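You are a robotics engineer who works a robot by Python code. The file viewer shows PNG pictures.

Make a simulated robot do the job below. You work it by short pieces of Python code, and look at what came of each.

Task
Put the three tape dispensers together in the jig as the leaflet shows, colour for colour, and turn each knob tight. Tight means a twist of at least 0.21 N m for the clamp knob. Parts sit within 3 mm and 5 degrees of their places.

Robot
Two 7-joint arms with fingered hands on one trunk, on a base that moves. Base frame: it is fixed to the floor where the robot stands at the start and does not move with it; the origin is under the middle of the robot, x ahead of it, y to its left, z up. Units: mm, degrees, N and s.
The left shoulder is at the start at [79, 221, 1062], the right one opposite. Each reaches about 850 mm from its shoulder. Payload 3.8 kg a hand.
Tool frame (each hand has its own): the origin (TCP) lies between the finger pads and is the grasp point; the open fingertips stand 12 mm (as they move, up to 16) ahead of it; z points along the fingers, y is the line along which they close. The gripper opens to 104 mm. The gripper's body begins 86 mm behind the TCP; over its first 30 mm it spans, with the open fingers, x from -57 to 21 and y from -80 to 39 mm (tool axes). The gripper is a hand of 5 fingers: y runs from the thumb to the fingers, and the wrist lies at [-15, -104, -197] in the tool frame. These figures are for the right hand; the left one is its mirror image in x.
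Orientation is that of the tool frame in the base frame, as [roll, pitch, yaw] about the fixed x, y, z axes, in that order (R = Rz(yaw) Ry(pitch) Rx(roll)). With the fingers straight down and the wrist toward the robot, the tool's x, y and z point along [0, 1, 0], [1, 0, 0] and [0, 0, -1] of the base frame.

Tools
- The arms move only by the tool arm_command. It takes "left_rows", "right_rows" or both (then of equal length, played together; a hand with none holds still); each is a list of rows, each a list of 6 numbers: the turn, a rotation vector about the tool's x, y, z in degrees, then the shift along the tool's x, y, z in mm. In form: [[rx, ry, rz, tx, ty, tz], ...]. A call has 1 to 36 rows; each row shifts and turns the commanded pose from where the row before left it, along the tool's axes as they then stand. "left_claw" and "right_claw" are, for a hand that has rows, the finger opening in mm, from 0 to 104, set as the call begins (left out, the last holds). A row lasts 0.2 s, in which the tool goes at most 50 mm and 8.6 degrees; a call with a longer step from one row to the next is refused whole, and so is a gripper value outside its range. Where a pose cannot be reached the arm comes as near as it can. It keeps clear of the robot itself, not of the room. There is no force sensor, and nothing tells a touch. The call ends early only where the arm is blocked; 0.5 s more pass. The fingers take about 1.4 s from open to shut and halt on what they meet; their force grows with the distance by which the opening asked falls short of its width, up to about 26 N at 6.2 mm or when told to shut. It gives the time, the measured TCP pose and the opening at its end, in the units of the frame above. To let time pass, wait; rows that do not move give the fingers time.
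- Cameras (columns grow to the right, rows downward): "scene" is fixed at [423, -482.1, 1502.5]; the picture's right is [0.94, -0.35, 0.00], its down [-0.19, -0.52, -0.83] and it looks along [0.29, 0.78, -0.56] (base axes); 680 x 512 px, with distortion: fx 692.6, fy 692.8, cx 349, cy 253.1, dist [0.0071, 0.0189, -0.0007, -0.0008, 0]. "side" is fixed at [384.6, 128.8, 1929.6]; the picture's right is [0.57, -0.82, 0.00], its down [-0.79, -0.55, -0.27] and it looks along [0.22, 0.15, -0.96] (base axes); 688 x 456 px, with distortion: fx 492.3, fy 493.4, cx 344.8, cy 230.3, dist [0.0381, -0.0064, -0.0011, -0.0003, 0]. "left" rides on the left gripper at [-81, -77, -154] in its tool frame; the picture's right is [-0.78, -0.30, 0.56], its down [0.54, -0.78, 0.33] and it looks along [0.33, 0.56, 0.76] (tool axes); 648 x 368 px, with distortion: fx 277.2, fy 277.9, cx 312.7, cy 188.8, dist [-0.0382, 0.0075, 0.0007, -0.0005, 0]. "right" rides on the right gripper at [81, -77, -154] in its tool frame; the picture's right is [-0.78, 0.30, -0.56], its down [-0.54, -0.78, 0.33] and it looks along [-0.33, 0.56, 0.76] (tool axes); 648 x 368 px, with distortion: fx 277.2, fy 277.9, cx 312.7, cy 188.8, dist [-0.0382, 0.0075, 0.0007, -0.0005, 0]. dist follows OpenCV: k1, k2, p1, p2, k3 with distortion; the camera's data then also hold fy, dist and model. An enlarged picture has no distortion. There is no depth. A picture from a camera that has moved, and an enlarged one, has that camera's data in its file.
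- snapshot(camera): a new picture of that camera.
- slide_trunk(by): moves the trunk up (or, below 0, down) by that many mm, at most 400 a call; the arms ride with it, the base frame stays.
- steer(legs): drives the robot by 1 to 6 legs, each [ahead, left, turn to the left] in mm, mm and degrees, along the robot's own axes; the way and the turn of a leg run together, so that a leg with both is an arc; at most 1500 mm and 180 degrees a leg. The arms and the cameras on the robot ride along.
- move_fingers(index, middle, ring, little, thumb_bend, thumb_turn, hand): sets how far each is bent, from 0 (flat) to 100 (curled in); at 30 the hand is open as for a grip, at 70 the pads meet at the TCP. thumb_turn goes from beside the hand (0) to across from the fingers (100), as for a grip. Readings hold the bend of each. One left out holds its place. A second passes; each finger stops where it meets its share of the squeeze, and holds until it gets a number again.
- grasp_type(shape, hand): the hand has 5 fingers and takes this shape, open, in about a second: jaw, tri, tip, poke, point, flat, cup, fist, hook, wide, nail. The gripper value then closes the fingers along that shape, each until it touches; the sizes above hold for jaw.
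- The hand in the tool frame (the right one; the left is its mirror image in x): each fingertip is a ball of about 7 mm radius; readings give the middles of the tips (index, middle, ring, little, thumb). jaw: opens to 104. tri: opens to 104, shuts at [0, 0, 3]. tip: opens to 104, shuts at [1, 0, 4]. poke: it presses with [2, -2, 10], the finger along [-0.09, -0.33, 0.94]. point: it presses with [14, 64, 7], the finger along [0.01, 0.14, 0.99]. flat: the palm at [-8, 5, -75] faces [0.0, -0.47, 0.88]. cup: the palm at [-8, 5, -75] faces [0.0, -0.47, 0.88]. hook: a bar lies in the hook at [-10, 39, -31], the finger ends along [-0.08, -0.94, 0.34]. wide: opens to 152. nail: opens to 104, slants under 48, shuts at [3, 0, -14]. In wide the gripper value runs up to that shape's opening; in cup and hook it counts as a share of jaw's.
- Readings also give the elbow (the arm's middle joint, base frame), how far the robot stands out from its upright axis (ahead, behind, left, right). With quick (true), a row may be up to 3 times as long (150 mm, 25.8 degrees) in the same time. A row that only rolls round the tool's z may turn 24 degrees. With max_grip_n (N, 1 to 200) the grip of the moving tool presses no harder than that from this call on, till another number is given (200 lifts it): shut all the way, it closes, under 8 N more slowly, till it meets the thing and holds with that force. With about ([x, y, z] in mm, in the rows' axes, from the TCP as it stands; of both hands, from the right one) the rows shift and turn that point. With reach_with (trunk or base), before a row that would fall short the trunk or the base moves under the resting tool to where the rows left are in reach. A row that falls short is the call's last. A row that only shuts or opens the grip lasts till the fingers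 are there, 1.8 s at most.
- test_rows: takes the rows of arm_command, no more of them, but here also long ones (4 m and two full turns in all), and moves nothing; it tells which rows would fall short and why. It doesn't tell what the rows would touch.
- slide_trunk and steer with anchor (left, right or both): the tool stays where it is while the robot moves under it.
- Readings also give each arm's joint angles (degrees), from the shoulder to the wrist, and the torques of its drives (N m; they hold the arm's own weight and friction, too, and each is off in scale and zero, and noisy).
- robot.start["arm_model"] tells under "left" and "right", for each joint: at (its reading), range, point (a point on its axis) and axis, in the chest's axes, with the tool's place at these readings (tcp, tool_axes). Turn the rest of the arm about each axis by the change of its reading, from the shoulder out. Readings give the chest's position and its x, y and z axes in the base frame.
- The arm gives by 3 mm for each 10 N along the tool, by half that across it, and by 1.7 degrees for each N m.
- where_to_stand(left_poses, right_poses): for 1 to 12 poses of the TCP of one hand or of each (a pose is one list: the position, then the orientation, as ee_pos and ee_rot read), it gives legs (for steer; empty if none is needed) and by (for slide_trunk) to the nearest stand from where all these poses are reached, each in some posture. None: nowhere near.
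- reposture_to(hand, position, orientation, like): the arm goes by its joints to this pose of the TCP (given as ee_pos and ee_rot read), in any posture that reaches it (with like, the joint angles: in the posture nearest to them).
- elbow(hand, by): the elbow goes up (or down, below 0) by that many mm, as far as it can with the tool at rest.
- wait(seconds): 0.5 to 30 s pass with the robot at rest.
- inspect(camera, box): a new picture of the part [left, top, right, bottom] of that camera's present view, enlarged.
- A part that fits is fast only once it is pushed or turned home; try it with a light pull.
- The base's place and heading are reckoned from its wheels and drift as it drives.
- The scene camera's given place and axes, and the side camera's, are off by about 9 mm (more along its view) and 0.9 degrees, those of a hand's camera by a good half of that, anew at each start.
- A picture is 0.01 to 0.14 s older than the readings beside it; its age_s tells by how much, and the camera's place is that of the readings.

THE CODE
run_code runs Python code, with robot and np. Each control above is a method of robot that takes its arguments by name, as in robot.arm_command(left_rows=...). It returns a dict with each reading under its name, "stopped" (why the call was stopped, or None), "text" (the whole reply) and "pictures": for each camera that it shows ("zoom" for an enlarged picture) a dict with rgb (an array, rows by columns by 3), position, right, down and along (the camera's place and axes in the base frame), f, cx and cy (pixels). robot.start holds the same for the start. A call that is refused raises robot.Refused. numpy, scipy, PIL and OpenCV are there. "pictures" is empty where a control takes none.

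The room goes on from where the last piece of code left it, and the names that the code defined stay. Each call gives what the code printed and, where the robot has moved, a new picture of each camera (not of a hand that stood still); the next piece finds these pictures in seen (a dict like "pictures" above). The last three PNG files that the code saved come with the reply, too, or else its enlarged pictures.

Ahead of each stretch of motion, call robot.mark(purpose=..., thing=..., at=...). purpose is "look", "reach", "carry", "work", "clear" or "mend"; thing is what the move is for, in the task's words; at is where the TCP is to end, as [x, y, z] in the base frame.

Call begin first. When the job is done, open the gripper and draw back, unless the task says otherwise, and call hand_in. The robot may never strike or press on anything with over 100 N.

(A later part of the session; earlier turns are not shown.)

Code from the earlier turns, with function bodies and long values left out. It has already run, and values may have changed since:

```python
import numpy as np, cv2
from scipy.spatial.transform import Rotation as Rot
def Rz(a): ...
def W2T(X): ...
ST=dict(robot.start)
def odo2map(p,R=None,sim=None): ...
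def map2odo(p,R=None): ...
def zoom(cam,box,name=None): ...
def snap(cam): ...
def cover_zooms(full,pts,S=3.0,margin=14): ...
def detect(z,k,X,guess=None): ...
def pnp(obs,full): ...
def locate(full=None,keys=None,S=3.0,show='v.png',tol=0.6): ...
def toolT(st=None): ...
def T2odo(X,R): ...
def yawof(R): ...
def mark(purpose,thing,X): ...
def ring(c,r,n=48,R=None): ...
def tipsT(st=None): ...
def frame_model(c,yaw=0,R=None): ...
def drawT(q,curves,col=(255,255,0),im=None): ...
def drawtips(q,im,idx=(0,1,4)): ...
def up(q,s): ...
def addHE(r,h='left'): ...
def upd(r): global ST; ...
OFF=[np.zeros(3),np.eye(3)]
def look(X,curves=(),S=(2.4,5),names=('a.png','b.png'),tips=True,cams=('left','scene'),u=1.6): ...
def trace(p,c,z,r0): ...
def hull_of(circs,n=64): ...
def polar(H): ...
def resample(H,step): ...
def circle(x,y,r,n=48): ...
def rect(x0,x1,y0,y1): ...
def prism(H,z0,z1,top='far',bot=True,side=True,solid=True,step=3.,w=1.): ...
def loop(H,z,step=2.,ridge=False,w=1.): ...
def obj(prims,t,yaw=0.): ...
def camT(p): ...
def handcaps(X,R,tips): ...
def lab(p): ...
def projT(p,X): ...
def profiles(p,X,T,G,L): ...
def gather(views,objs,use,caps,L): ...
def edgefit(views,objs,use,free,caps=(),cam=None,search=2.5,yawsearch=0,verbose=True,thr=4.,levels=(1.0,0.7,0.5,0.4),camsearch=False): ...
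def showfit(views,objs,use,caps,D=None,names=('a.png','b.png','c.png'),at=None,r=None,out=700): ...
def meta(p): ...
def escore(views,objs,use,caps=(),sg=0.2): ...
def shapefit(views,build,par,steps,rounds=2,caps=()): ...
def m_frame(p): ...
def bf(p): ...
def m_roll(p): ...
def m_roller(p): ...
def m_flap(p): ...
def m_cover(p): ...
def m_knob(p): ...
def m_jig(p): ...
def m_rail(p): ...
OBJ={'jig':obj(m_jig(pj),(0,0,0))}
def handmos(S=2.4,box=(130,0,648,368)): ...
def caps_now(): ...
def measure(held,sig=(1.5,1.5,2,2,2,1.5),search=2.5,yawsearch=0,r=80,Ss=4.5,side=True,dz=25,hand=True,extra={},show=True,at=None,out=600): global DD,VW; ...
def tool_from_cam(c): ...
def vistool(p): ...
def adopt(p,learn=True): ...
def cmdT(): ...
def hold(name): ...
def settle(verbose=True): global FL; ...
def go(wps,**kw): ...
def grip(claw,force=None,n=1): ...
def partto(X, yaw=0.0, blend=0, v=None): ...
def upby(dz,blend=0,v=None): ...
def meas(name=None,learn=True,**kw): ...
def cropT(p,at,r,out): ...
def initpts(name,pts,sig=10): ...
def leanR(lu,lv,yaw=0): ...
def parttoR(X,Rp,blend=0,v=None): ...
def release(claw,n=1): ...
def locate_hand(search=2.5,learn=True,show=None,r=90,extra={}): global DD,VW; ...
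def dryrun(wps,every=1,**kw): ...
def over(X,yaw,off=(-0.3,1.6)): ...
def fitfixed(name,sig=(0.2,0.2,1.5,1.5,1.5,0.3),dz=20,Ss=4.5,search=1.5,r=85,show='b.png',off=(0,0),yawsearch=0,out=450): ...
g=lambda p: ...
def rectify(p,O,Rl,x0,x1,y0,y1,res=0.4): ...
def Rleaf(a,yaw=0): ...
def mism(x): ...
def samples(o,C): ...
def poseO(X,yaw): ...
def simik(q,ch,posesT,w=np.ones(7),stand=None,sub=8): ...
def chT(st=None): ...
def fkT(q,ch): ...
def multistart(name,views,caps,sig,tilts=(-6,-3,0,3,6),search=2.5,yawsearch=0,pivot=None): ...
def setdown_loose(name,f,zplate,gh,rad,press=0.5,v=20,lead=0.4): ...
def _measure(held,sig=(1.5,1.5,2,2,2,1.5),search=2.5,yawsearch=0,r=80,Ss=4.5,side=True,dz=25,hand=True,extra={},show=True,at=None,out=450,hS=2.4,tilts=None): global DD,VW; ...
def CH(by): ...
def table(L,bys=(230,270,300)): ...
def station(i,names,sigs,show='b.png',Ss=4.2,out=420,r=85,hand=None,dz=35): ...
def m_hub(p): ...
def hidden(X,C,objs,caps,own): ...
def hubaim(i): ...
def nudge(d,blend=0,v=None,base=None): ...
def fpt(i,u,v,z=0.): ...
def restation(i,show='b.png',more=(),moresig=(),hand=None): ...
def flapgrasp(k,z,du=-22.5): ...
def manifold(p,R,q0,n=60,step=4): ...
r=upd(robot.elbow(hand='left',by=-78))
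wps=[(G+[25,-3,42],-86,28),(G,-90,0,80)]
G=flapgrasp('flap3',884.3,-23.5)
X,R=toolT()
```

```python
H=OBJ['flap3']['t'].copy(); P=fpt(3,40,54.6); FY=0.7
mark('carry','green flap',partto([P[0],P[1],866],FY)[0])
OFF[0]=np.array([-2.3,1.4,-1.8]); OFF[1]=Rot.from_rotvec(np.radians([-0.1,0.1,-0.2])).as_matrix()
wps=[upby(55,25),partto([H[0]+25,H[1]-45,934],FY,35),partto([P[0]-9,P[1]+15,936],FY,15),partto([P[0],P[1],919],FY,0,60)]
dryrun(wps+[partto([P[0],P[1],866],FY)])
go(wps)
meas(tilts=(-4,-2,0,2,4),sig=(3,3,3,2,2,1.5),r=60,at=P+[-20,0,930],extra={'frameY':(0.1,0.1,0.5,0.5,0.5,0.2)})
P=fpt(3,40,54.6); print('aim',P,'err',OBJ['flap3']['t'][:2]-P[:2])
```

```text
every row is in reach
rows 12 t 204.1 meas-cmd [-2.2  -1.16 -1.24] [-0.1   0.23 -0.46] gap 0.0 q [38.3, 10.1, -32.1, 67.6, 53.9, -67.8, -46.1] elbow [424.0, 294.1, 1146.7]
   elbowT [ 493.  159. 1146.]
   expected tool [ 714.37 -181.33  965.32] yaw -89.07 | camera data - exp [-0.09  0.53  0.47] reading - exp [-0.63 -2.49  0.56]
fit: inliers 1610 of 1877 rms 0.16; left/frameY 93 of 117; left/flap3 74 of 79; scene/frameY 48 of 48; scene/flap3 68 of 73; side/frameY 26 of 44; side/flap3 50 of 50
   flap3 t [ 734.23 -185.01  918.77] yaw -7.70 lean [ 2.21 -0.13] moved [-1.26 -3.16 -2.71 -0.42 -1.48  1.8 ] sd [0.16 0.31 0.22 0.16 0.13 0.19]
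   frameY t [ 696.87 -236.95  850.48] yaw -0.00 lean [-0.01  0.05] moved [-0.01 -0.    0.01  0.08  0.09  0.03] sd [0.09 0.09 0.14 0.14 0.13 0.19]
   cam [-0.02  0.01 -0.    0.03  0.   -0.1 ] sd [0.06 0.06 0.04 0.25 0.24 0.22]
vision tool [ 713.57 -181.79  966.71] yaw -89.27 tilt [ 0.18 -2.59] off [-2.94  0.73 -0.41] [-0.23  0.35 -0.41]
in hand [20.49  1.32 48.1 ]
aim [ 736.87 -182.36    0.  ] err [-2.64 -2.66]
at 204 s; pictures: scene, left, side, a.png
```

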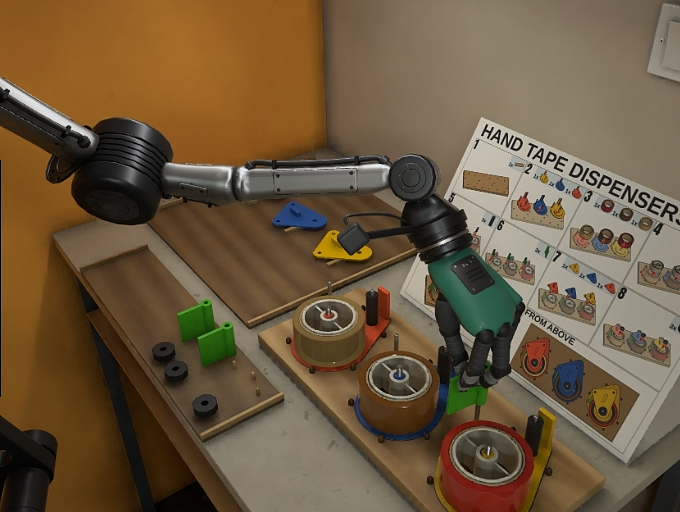

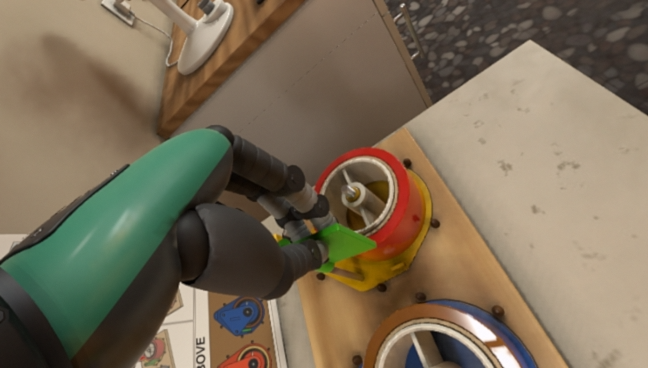

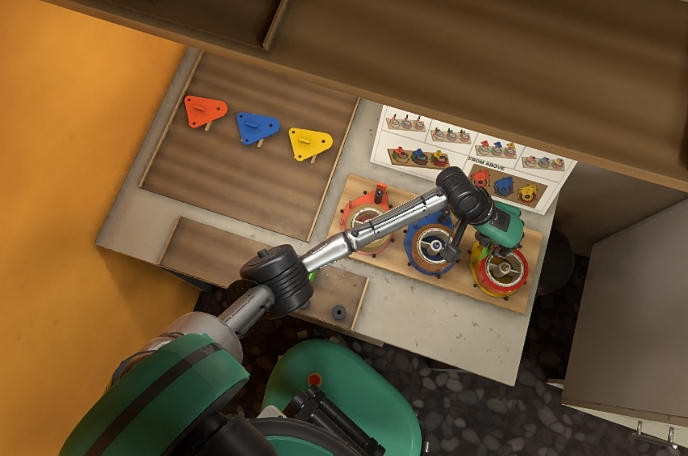

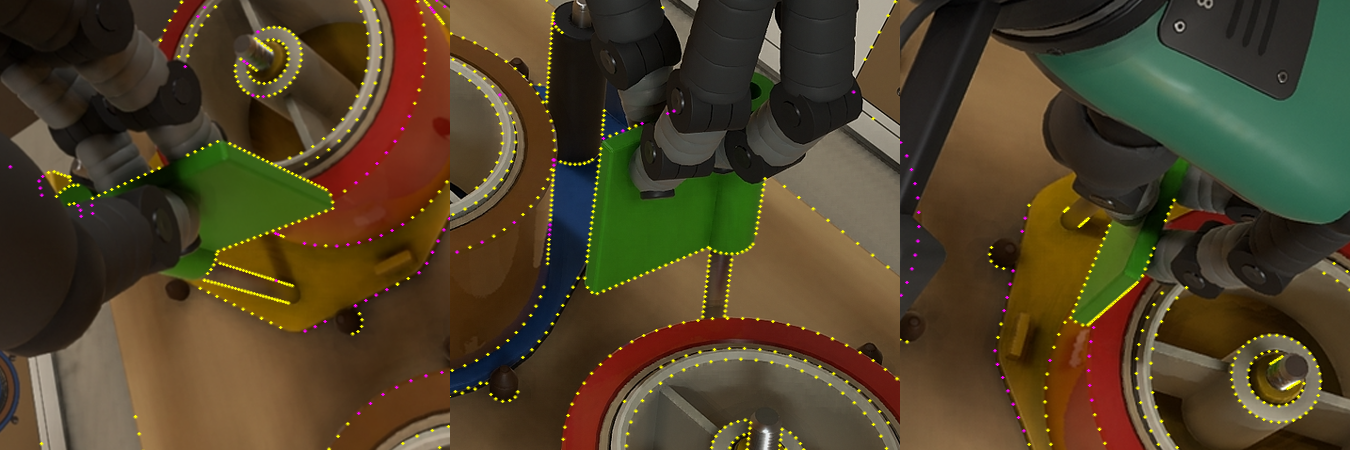

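```python
print(ST['left_fingertips'], ST.get('left_finger bends'), [k for k in ST if 'left' in k])
meas(sig=(1,1,1,1,1,1),r=60,at=P+[-20,0,930],show=False)
e=OBJ['flap3']['t'][:2]-P[:2]
go([partto([P[0]+0.2*e[0],P[1]+0.2*e[1],915.5],FY,0,25)])
meas(sig=(1.5,1.5,2,1.5,1.5,1.5),r=60,at=P+[-20,0,925])
print('aim',P,'err',OBJ['flap3']['t'][:2]-P[:2],ST['left_fingertips'])
```

```text
[[-11.0, 4.0, 2.9], [8.9, 7.7, 4.4], [25.2, -5.1, -64.7], [37.7, -6.0, -70.9], [0.4, -7.7, 1.8]] None ['left_ee_pos', 'left_ee_rot', 'left_finger_gap', 'left_shape', 'left_bend', 'left_fingertips', 'left_joint angles', 'left_joint torques', 'left_elbow', 'trunk travel left (down, up)', "left joints allow a turn about the tool's z of"]
fit: inliers 1621 of 1881 rms 0.16; left/flap3 71 of 76; scene/flap3 70 of 72; side/flap3 48 of 48
   flap3 t [ 734.31 -185.08  918.88] yaw -7.80 lean [ 2.03 -0.12] moved [-0.01 -0.18 -0.1   0.08 -0.06  0.11] sd [0.16 0.29 0.22 0.15 0.13 0.18]
   cam [-0.01  0.01  0.01 -0.    0.03 -0.  ] sd [0.06 0.05 0.03 0.21 0.24 0.21]
vision tool [ 713.67 -181.78  966.62] yaw -89.27 tilt [ 0.12 -2.61] off [-2.84  0.77 -0.5 ] [-0.27  0.4  -0.42]
in hand [20.52  1.38 47.89]
rows 4 t 205.4 meas-cmd [-0.    0.32 -2.09] [ 0.09  0.26 -0.05] gap 0.0 q [35.9, 12.9, -36.0, 73.5, 48.0, -61.8, -33.3] elbow [417.3, 310.2, 1136.0]
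   elbowT [ 491.  177. 1135.]
   expected tool [ 713.78 -182.84  962.47] yaw -80.87 | camera data - exp [ 0.68  1.32 -2.88] reading - exp [ 2.6  -1.24 -1.59]
fit: inliers 1563 of 1805 rms 0.16; left/flap3 70 of 74; scene/flap3 63 of 72; side/flap3 41 of 41
   flap3 t [ 738.08 -182.07  914.8 ] yaw 1.98 lean [-0.64 -0.15] moved [ 0.14 -0.64  1.28  1.72  0.83 -0.7 ] sd [0.17 0.29 0.22 0.15 0.14 0.19]
   cam [-0.02  0.05  0.02  0.13  0.08  0.09] sd [0.06 0.06 0.04 0.22 0.25 0.21]
vision tool [ 714.17 -182.6   961.67] yaw -80.59 tilt [ 2.77 -2.23] off [-2.54  1.11 -1.31] [-0.07  0.21 -0.12]
in hand [21.7   1.21 47.92]
aim [ 736.87 -182.36    0.  ] err [1.21 0.28] [[-10.5, 4.7, 2.8], [8.9, 7.7, 4.4], [25.2, -5.1, -64.7], [37.7, -6.0, -70.9], [0.4, -7.7, 1.8]]
at 205 s; pictures: scene, left, side, a.png
```

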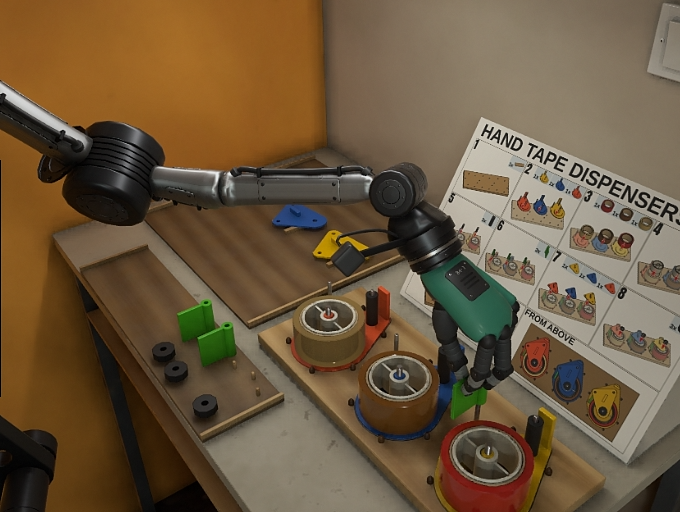

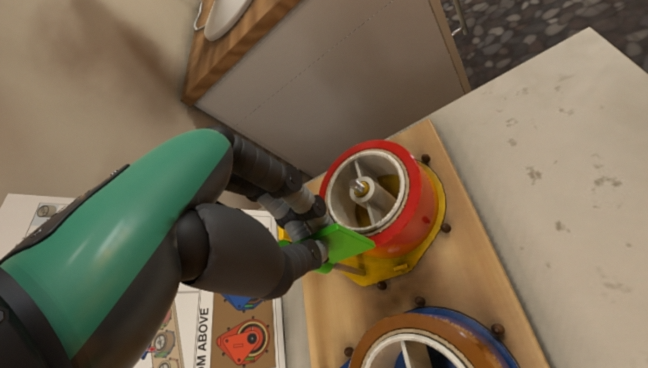

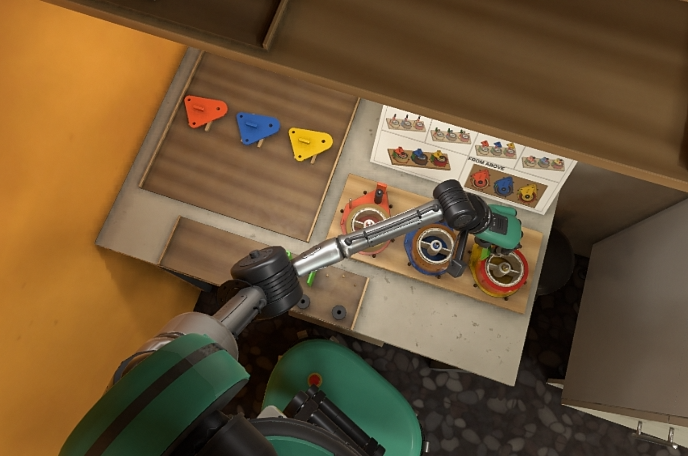

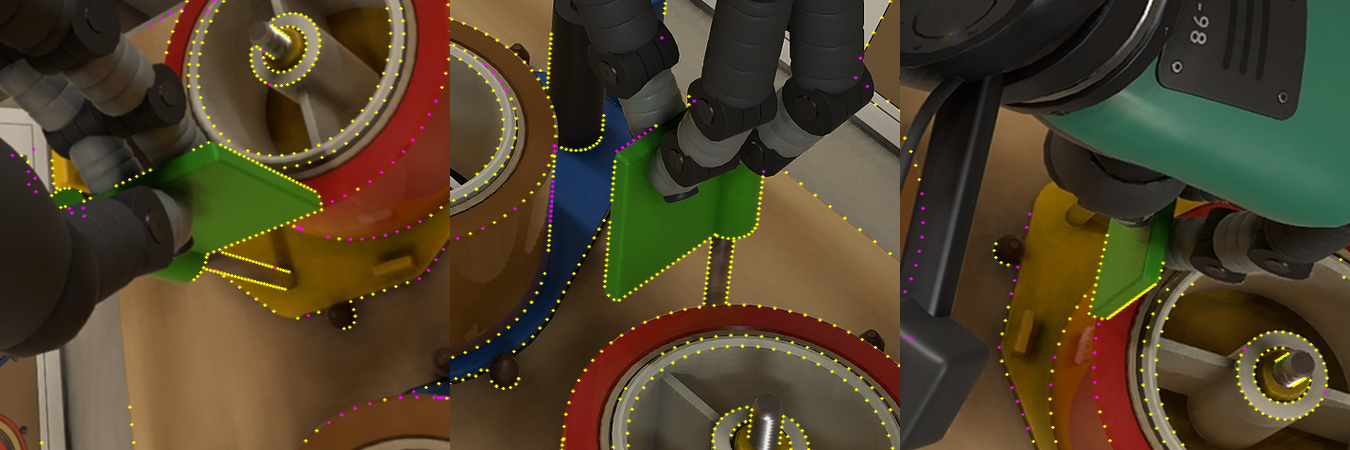

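```python
e=OBJ['flap3']['t'][:2]-P[:2]
Rp=leanR(-0.3,0,0.9)
go([parttoR([P[0]+0.3*e[0],P[1]+0.3*e[1]-0.2,913.8],Rp,0,10),parttoR([P[0]+0.3*e[0],P[1]+0.3*e[1]-0.2,907.5],Rp,0,16)])
meas(sig=(1.5,1.5,2,1.5,1.5,2.5),r=60,at=P+[-20,0,920])
print('aim',P,'err',OBJ['flap3']['t'][:2]-P[:2],ST['left_fingertips'])
```

```text
rows 2 t 206.0 meas-cmd [-0.81  0.22 -2.63] [ 0.18  0.01 -0.37] gap 0.0 q [35.8, 12.8, -36.0, 72.1, 49.4, -61.3, -35.8] elbow [411.3, 310.3, 1134.5]
   elbowT [ 486.  179. 1134.]
   expected tool [ 713.6  -182.44  954.51] yaw -81.65 | camera data - exp [ 0.   -0.22 -1.77] reading - exp [ 1.4  -1.34 -1.33]
fit: inliers 1524 of 1774 rms 0.16; left/flap3 68 of 73; scene/flap3 69 of 70; side/flap3 42 of 42
   flap3 t [ 737.3  -181.74  907.82] yaw 2.50 lean [-0.75  0.46] moved [-0.47 -0.45  1.59  0.07  0.74  0.32] sd [0.17 0.29 0.22 0.14 0.14 0.19]
   cam [-0.01  0.04  0.01  0.08  0.06  0.11] sd [0.06 0.06 0.04 0.21 0.24 0.22]
vision tool [ 713.38 -181.86  954.58] yaw -81.84 tilt [ 2.49 -2.47] off [-2.92  1.61 -1.23] [-0.08  0.1  -0.31]
in hand [21.95  0.99 47.72]
aim [ 736.87 -182.36    0.  ] err [0.43 0.62] [[-10.5, 4.7, 2.8], [8.9, 7.7, 4.4], [25.2, -5.1, -64.7], [37.7, -6.0, -70.9], [0.4, -7.7, 1.8]]
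at 206 s; pictures: scene, left, side, a.png
```

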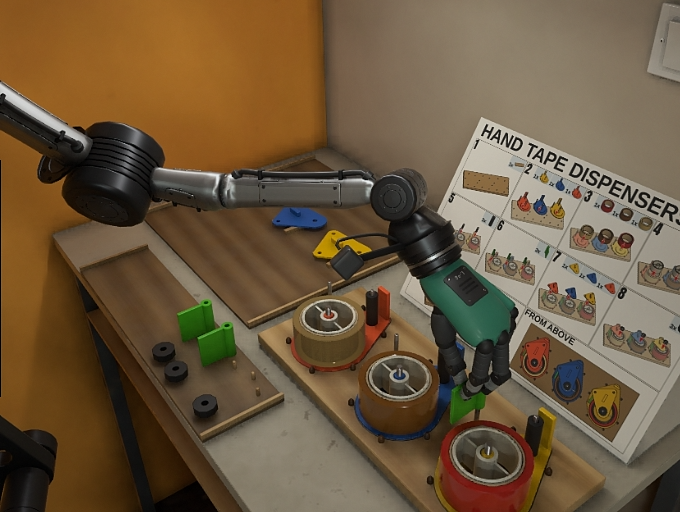

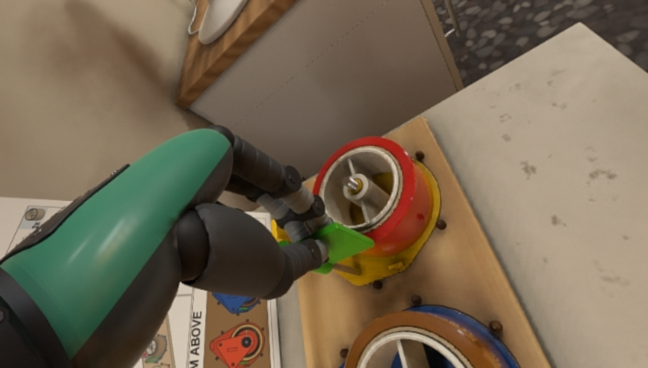

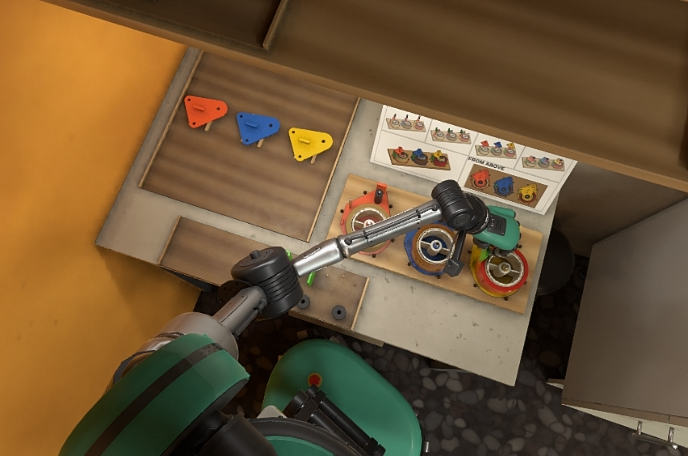

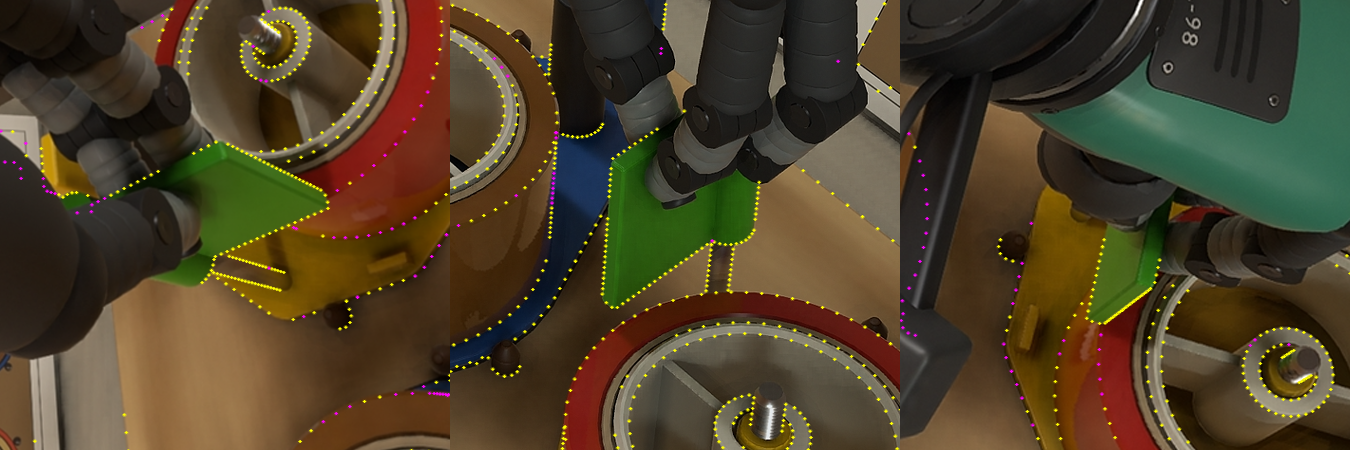

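```python
Rp=leanR(-0.2,0.1,-0.2)
go([parttoR([P[0]+0.1,P[1]+0.1,904],Rp,0,20),parttoR([P[0]+0.1,P[1],885],Rp,0,40)])
meas(sig=(1.5,1.5,2,1.5,1.5,2.5),r=60,at=P+[-20,0,905])
print('aim',P,'err',OBJ['flap3']['t'][:2]-P[:2],ST['left_fingertips'])
```

```text
rows 3 t 207.1 meas-cmd [-0.68 -0.28 -2.14] [ 0.13 -0.01 -0.07] gap 0.0 q [36.5, 11.4, -36.4, 66.5, 52.0, -59.7, -41.6] elbow [413.8, 303.2, 1140.1]
   elbowT [ 486.  171. 1139.]
   expected tool [ 713.51 -181.68  931.99] yaw -84.51 | camera data - exp [ 0.91 -0.22 -0.09] reading - exp [ 1.61 -2.44 -0.91]
fit: inliers 1396 of 1657 rms 0.16; left/flap3 57 of 63; scene/flap3 38 of 40; side/flap3 41 of 41
   flap3 t [ 737.08 -182.36  884.77] yaw 0.59 lean [-0.87 -0.51] moved [ 0.6  -0.67  0.8   0.11 -0.01 -0.23] sd [0.19 0.38 0.35 0.2  0.25 0.33]
   cam [-0.01  0.02 -0.    0.05  0.05  0.01] sd [0.06 0.06 0.04 0.23 0.23 0.22]
vision tool [ 713.56 -182.21  932.19] yaw -84.30 tilt [ 1.87 -2.05] off [-2.71  1.1  -1.03] [ 0.05  0.11 -0.1 ]
in hand [22.    0.64 48.14]
aim [ 736.87 -182.36    0.  ] err [ 0.21 -0.01] [[-10.5, 4.7, 2.8], [8.9, 7.7, 4.4], [25.2, -5.1, -64.7], [37.7, -6.0, -70.9], [-1.3, -8.3, 2.2]]
at 207 s; pictures: scene, left, side, a.png
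```

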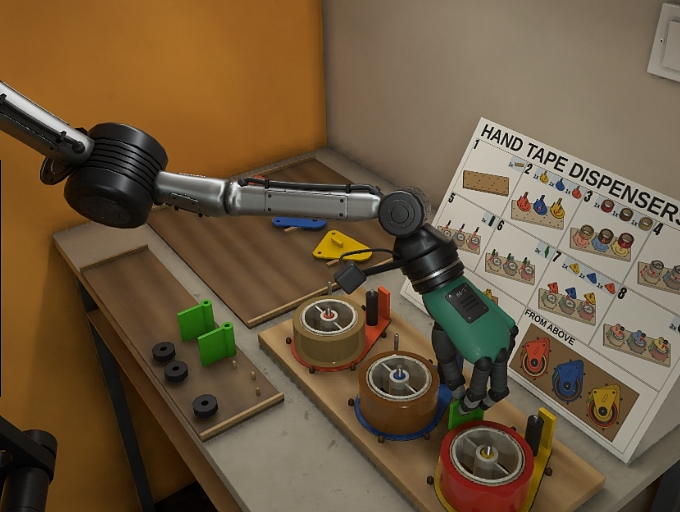

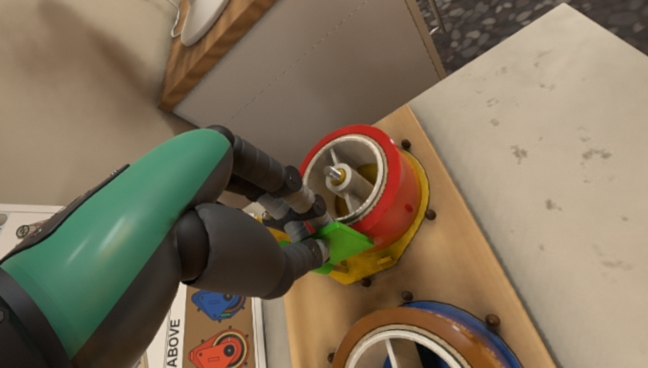

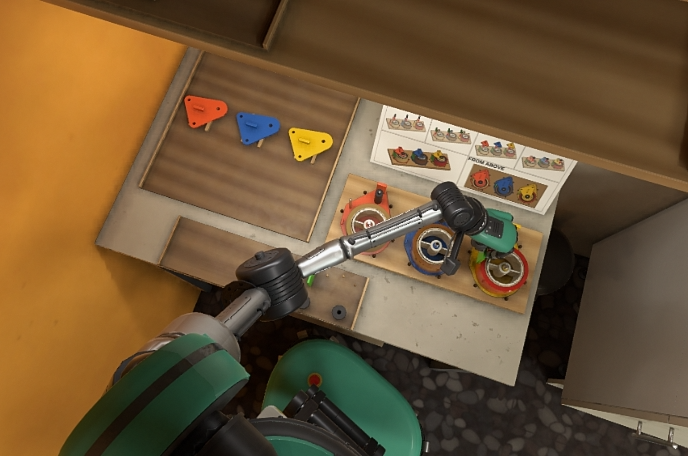

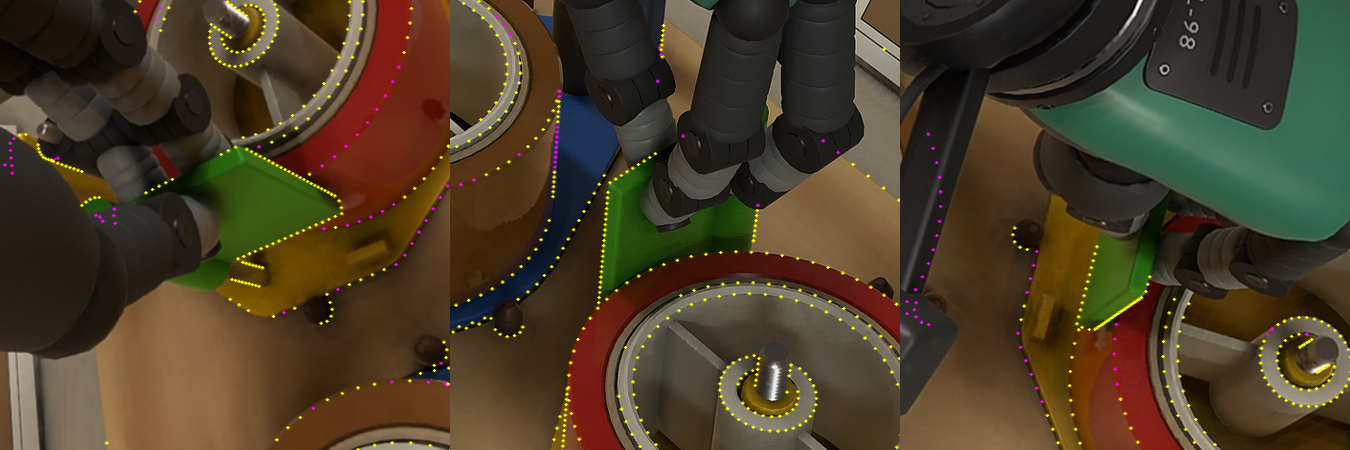

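```python
Rp=leanR(-0.4,-0.2,1.0)
go([parttoR([P[0]+0.1,P[1]-0.1,866.2],Rp,0,40)])
meas(sig=(1.5,1.5,2,1.5,1.5,2.5),r=60,at=P+[-20,0,890])
print('aim',P,'err',OBJ['flap3']['t'][:2]-P[:2],ST['left_fingertips'])
```

```text
rows 2 t 208.1 meas-cmd [-2.65 -0.77 -1.35] [ 0.3   0.28 -0.57] gap 0.8 q [36.4, 10.3, -36.3, 62.7, 53.1, -57.8, -44.2] elbow [415.3, 294.3, 1140.3]
   elbowT [ 485.  162. 1139.]
   expected tool [ 713.83 -182.21  913.81] yaw -83.88 | camera data - exp [-0.91 -0.66 -1.26] reading - exp [-0.46 -1.81 -0.32]
fit: inliers 940 of 1577 rms 0.19; left/flap3 31 of 45; scene/flap3 22 of 28; side/flap3 13 of 26
   flap3 t [ 735.97 -182.4   866.35] yaw 4.85 lean [-0.29  0.49] moved [-0.73  0.11  3.84 -1.    0.06  0.15] sd [0.31 0.45 0.71 0.29 0.42 0.33]
   cam [-0.02  0.01  0.04 -0.04  0.03  0.  ] sd [0.07 0.06 0.05 0.21 0.22 0.22]
vision tool [ 712.84 -182.93  913.17] yaw -84.11 tilt [ 1.21 -2.36] off [-3.46  0.13 -1.67] [-0.01  0.31 -0.33]
in hand [22.27 -0.18 47.24]
aim [ 736.87 -182.36    0.  ] err [-0.9  -0.04] [[-5.4, 6.3, 2.7], [8.9, 5.5, 3.0], [25.2, -5.1, -64.7], [37.7, -6.0, -70.9], [-1.3, -8.3, 2.2]]
at 208 s; pictures: scene, left, side, a.png
```

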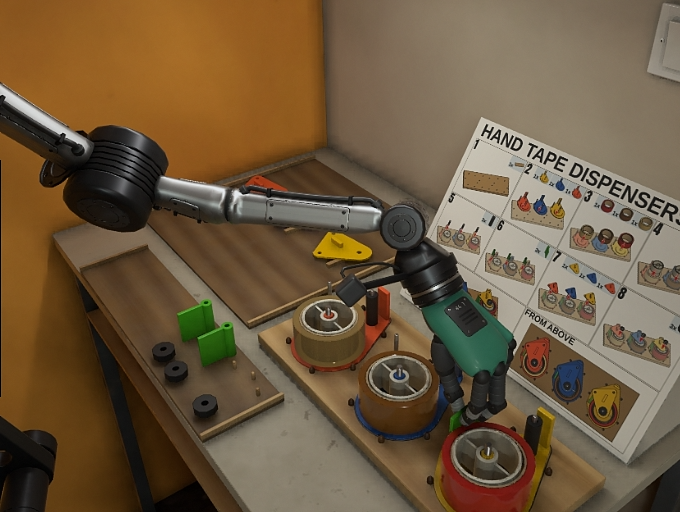

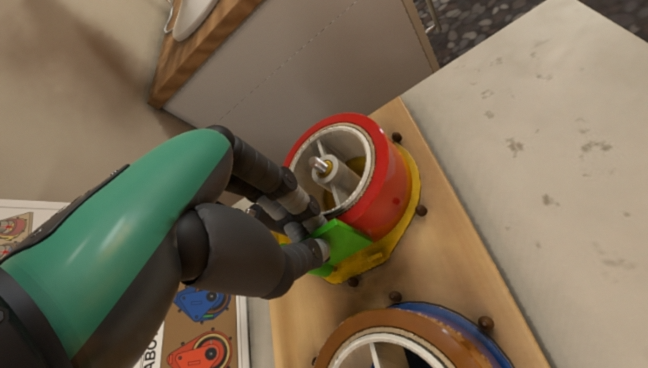

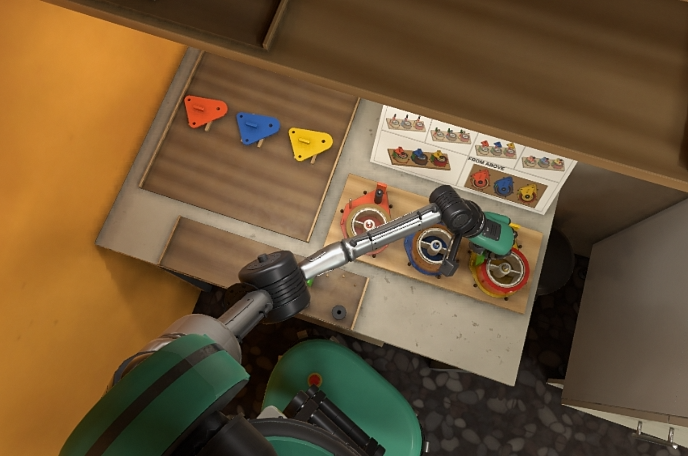

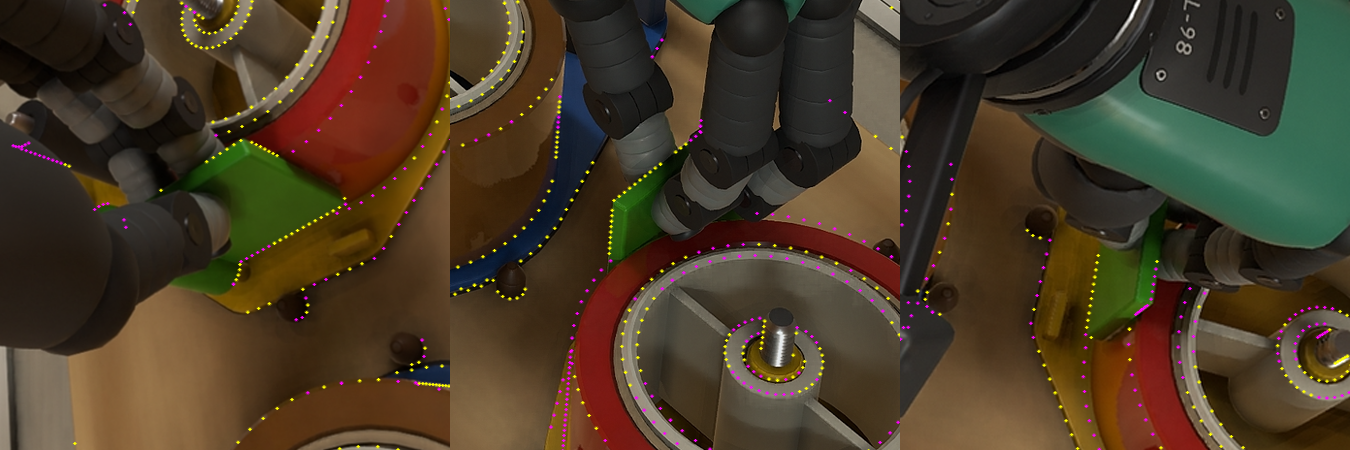

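```python
for k in ('frameY','rollRed','hub3','rol3'): OBJ[k]['t'][:2]+=[-0.7,-1.0]
for it in range(2): restation(3,'b.png',more=['flap3'],moresig=[(1,1,2,1,1,1)])
meas(sig=(1,1,2,1,1,1),r=70,at=P+[-20,-10,890],extra={'frameY':(0.1,0.1,0.5,0.7,0.7,0.2),'rollRed':(0.3,0.3,0.01,1,1,0.3),'hub3':(0.2,0.2,0.5,1,1,0.3)})
P=fpt(3,40,54.6); print('aim',P,'err',OBJ['flap3']['t'][:2]-P[:2])
```

```text
fit: inliers 967 of 1137 rms 0.17; scene/frameY 72 of 74; scene/rollRed 129 of 146; scene/hub3 153 of 155; scene/rol3 71 of 75; scene/flap3 28 of 32; side/frameY 63 of 68; side/rollRed 90 of 121; side/hub3 138 of 142; side/rol3 16 of 16; side/flap3 43 of 44
   frameY t [ 695.85 -237.55  850.49] yaw 0.91 lean [-0.01  0.07] moved [-0.01  0.01  0.92 -0.31  0.4   0.01] sd [0.09 0.09 0.12 0.12 0.16 0.18]
   rollRed t [ 695.76 -239.13  853.88] yaw 0.00 lean [-0.18  0.  ] moved [ 0.01 -0.06  0.    0.1  -1.53 -0.03] sd [0.15 0.13 0.01 0.11 0.11 0.15]
   hub3 t [ 695.46 -237.42  856.55] yaw -89.67 lean [ 0.04 -0.  ] moved [-0.03 -0.01  0.01 -0.06  0.09  0.05] sd [0.16 0.15 0.48 0.15 0.14 0.12]
   rol3 t [ 772.09 -236.59  853.62] yaw -25.01 lean [0.16 0.04] moved [-0.    0.05  0.   -0.22  1.84  0.02] sd [0.22 0.26 0.01 0.27 0.2  0.21]
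   flap3 t [ 735.72 -182.04  867.05] yaw 5.59 lean [-0.59  0.18] moved [ 0.3  -0.3   0.75 -0.25  0.36  0.7 ] sd [0.28 0.44 0.57 0.26 0.36 0.37]
fit: inliers 958 of 1131 rms 0.17; scene/frameY 69 of 72; scene/rollRed 129 of 148; scene/hub3 151 of 153; scene/rol3 67 of 72; scene/flap3 28 of 32; side/frameY 62 of 68; side/rollRed 91 of 121; side/hub3 138 of 142; side/rol3 16 of 16; side/flap3 43 of 44
   frameY t [ 695.85 -237.58  850.5 ] yaw 0.94 lean [-0.    0.08] moved [-0.01  0.01  0.02 -0.   -0.03  0.01] sd [0.09 0.09 0.12 0.12 0.16 0.18]
   rollRed t [ 695.8  -239.16  853.86] yaw 0.00 lean [-0.22 -0.  ] moved [ 0.   -0.04  0.    0.03 -0.03 -0.02] sd [0.15 0.13 0.01 0.11 0.11 0.15]
   hub3 t [ 695.46 -237.44  856.56] yaw -89.66 lean [0.03 0.02] moved [-0.02 -0.01  0.01  0.01 -0.02  0.01] sd [0.16 0.15 0.48 0.15 0.14 0.12]
   rol3 t [ 772.08 -236.56  853.61] yaw -25.01 lean [0.19 0.02] moved [ 0.02  0.04  0.   -0.01  0.02 -0.  ] sd [0.22 0.26 0.01 0.27 0.2  0.22]
   flap3 t [ 735.74 -181.95  867.17] yaw 5.69 lean [-0.67  0.11] moved [ 0.07 -0.08  0.1   0.02  0.09  0.12] sd [0.27 0.45 0.55 0.27 0.34 0.37]
fit: inliers 1366 of 1625 rms 0.15; left/frameY 26 of 46; left/rollRed 85 of 90; left/hub3 124 of 130; left/flap3 39 of 41; scene/frameY 28 of 30; scene/rollRed 74 of 93; scene/hub3 151 of 155; scene/flap3 30 of 33; side/frameY 48 of 54; side/rollRed 50 of 76; side/hub3 137 of 142; side/flap3 28 of 28
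   flap3 t [ 735.59 -181.78  866.95] yaw 6.11 lean [-0.49  0.25] moved [-0.14  0.18  0.42 -0.15  0.17 -0.22] sd [0.18 0.37 0.31 0.25 0.21 0.26]
   frameY t [ 696.05 -237.69  850.55] yaw 1.04 lean [-0.01  0.1 ] moved [-0.02 -0.01  0.1   0.2  -0.11  0.05] sd [0.09 0.09 0.16 0.15 0.17 0.19]
   rollRed t [ 695.75 -238.8   853.78] yaw 0.00 lean [-0.24  0.01] moved [-0.01 -0.02  0.   -0.05  0.36 -0.08] sd [0.2  0.15 0.01 0.13 0.14 0.15]
   hub3 t [ 695.52 -237.47  856.5 ] yaw -89.63 lean [-0.01  0.08] moved [-0.06 -0.04  0.03  0.05 -0.03 -0.06] sd [0.13 0.14 0.48 0.13 0.12 0.1 ]
   cam [-0.05  0.02 -0.   -0.07  0.07  0.75] sd [0.07 0.07 0.05 0.23 0.23 0.25]
vision tool [ 712.06 -183.1   914.14] yaw -84.40 tilt [ 1.21 -2.3 ] off [-4.17 -0.25 -0.7 ] [ 0.06  0.32 -0.63]
in hand [22.74 -1.01 47.59]
aim [ 735.05 -182.37    0.  ] err [0.54 0.59]
at 208 s; pictures: b.png, a.png
```

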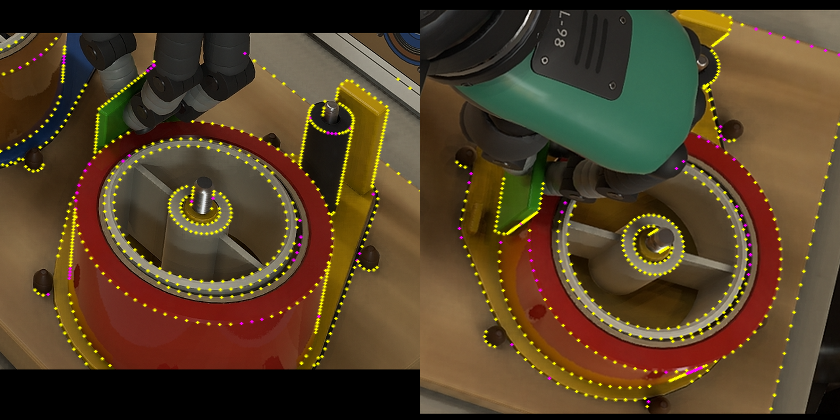

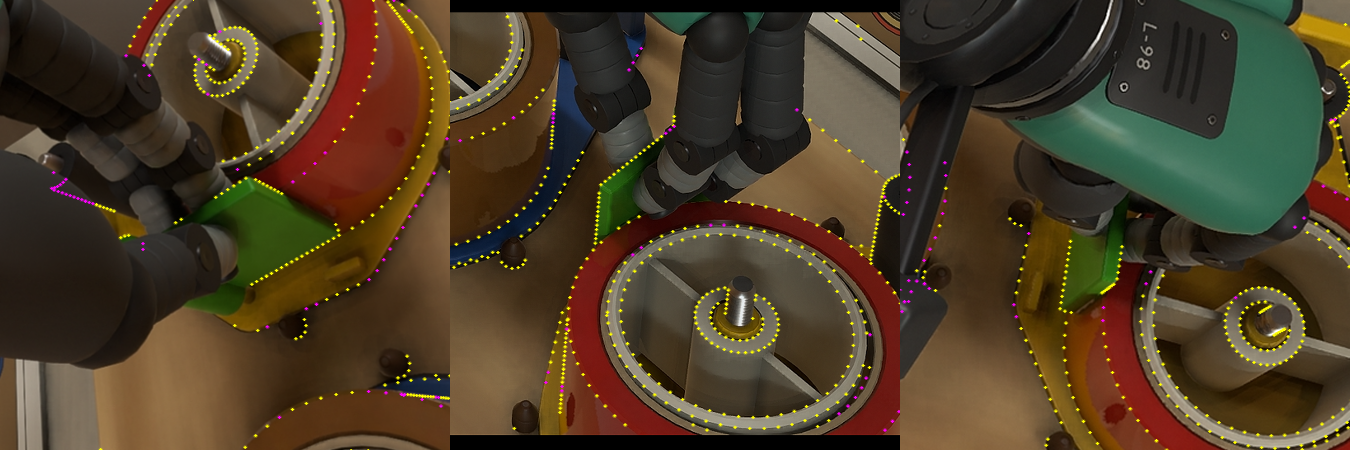

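```python
P=fpt(3,40,54.6)
mark('work','green flap',parttoR([P[0]+0.5,P[1]+0.3,866.2],Rz(2.3))[0])
go([parttoR([P[0]+0.5,P[1]+0.3,866.4],leanR(-0.3,0.1,2.3),0,15)],grip=10,post=1)
meas(sig=(1,1,3,1,1,1),r=70,at=P+[-20,-10,890],extra={'frameY':(0.1,0.1,0.5,0.7,0.7,0.2),'rollRed':(0.3,0.3,0.01,1,1,0.3),'hub3':(0.2,0.2,0.5,1,1,0.3)},yawsearch=3)
P=fpt(3,40,54.6); print('aim',P,'err',OBJ['flap3']['t'][:2]-P[:2],ST['left_fingertips'])
```

```text
rows 4 t 209.3 meas-cmd [-1.39 -0.06 -1.88] [ 0.04  0.11 -0.36] gap 0.8 q [37.7, 9.8, -36.2, 60.1, 56.1, -59.1, -49.6] elbow [422.2, 294.1, 1146.4]
   elbowT [ 491.  160. 1145.]
   expected tool [ 712.12 -181.98  913.66] yaw -88.21 | camera data - exp [ 2.09  0.73 -1.27] reading - exp [ 2.72 -0.6  -1.18]
fit: inliers 1432 of 1686 rms 0.17; left/frameY 31 of 45; left/rollRed 78 of 88; left/hub3 118 of 121; left/flap3 53 of 54; scene/frameY 32 of 32; scene/rollRed 84 of 101; scene/hub3 154 of 155; scene/flap3 26 of 27; side/frameY 48 of 52; side/rollRed 65 of 89; side/hub3 138 of 139; side/flap3 38 of 39
   flap3 t [ 736.33 -182.38  865.82] yaw 2.42 lean [-0.71  0.79] moved [-0.69 -0.42  0.12  0.78 -0.31 -0.58] sd [0.22 0.34 0.42 0.19 0.27 0.27]
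   frameY t [ 696.57 -237.81  850.6 ] yaw 1.28 lean [-0.01  0.13] moved [-0.03  0.    0.24  0.52 -0.12  0.06] sd [0.09 0.09 0.16 0.14 0.17 0.18]
   rollRed t [ 696.54 -239.04  853.57] yaw -0.00 lean [-0.29 -0.06] moved [ 0.07 -0.05  0.    0.79 -0.24 -0.21] sd [0.18 0.15 0.01 0.13 0.13 0.14]
   hub3 t [ 696.19 -237.6   856.44] yaw -89.60 lean [-0.04  0.12] moved [-0.05 -0.02  0.03  0.67 -0.14 -0.06] sd [0.13 0.14 0.48 0.14 0.13 0.1 ]
   cam [-0.05  0.01  0.01 -0.01  0.08  0.44] sd [0.07 0.07 0.04 0.24 0.22 0.24]
vision tool [ 713.81 -181.58  913.23] yaw -87.94 tilt [ 1.05 -2.39] off [-2.67  0.61 -1.14] [-0.09  0.11 -0.35]
in hand [21.68 -0.41 47.81]
aim [ 735.34 -182.33    0.  ] err [ 0.99 -0.05] [[-9.0, 6.0, 3.9], [7.6, 6.7, 3.0], [25.2, -5.1, -64.7], [37.7, -6.0, -70.9], [-2.2, -7.8, 3.1]]
at 209 s; pictures: scene, left, side, a.png
```

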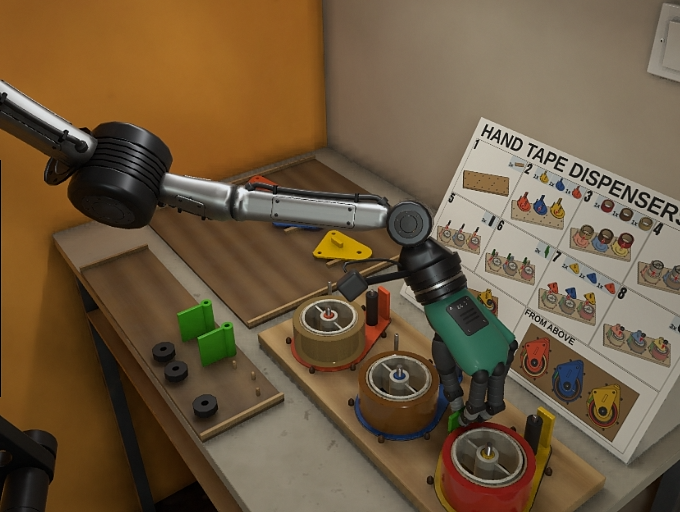

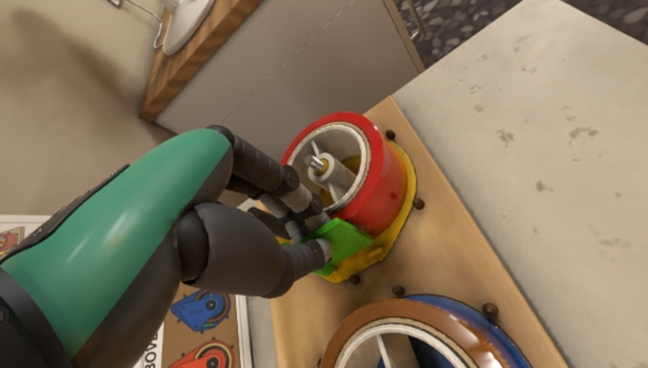

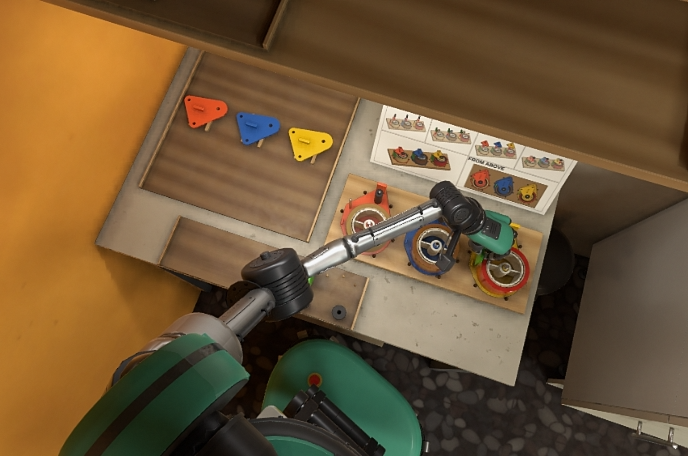

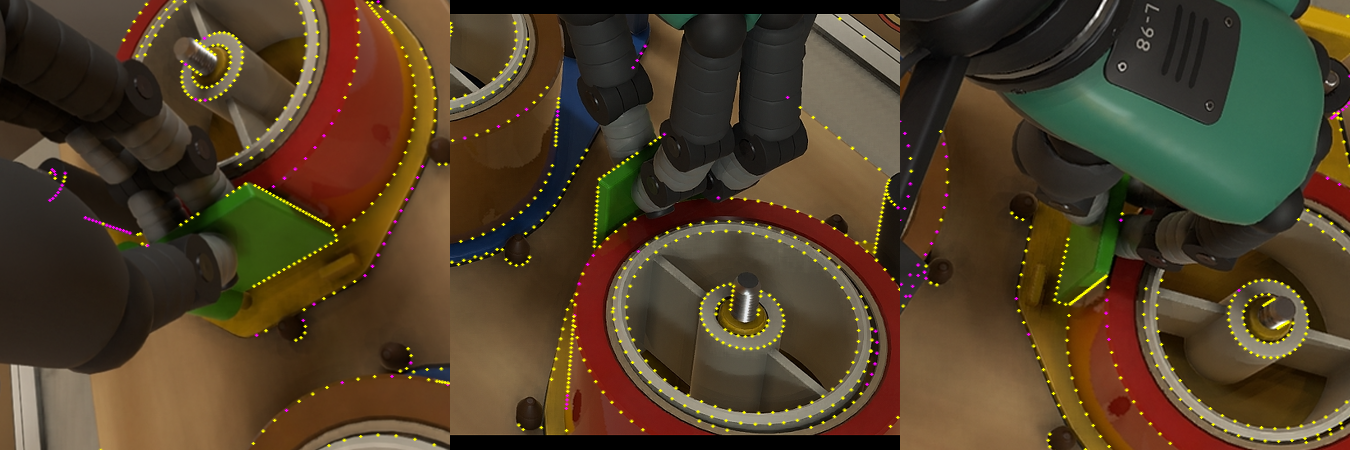

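```python
mark('clear','green flap',cmdT()[0])
release(15)
OBJ['flap3']['t']=fpt(3,40,54.6,853.5); OBJ['flap3']['R']=Rz(2.4)
meas('flap3',sig=(0.7,0.7,3,1,1,3),r=70,at=P+[-20,-10,885],extra={'frameY':(0.1,0.1,0.5,0.7,0.7,0.2),'rollRed':(0.3,0.3,0.01,1,1,0.3),'hub3':(0.2,0.2,0.5,1,1,0.3)},yawsearch=3)
```

```text
gap 13.2 tips [[-9.5, 13.2, 4.0], [9.4, 13.9, 4.2]] [-0.5, -15.0, 3.0] t 210.8
   expected tool [ 713.81 -181.58  913.23] yaw -87.94 | camera data - exp [ 0.36  0.26 -0.79] reading - exp [ 0.91 -1.06 -0.64]
fit: inliers 1484 of 1772 rms 0.17; left/frameY 39 of 48; left/rollRed 83 of 98; left/hub3 117 of 120; left/flap3 71 of 73; scene/frameY 26 of 31; scene/rollRed 94 of 109; scene/hub3 151 of 154; scene/flap3 25 of 25; side/frameY 49 of 55; side/rollRed 83 of 109; side/hub3 138 of 148; side/flap3 46 of 46
   flap3 t [ 735.9  -182.75  853.23] yaw 1.06 lean [0.12 0.15] moved [-0.15  0.12 -1.34  0.56 -0.42 -0.27] sd [0.17 0.31 0.3  0.19 0.18 0.22]
   frameY t [ 696.6  -237.92  850.65] yaw 1.35 lean [-0.01  0.15] moved [-0.02 -0.    0.07  0.04 -0.12  0.05] sd [0.09 0.09 0.14 0.14 0.15 0.18]
   rollRed t [ 696.51 -239.08  853.57] yaw -0.00 lean [-0.31 -0.06] moved [-0.   -0.02  0.   -0.02 -0.04  0.  ] sd [0.18 0.15 0.01 0.12 0.14 0.14]
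   hub3 t [ 696.14 -237.68  856.5 ] yaw -89.57 lean [-0.07  0.16] moved [-0.04 -0.03  0.03 -0.04 -0.08  0.06] sd [0.14 0.14 0.48 0.14 0.13 0.1 ]
   cam [-0.05  0.02  0.07  0.14 -0.01  0.19] sd [0.07 0.07 0.04 0.23 0.22 0.24]
vision tool [ 713.7  -181.71  913.31] yaw -87.95 tilt [ 1.08 -2.44] off [-2.74  0.45 -1.05] [-0.13  0.06 -0.37]
at 211 s; pictures: scene, left, side, a.png
```

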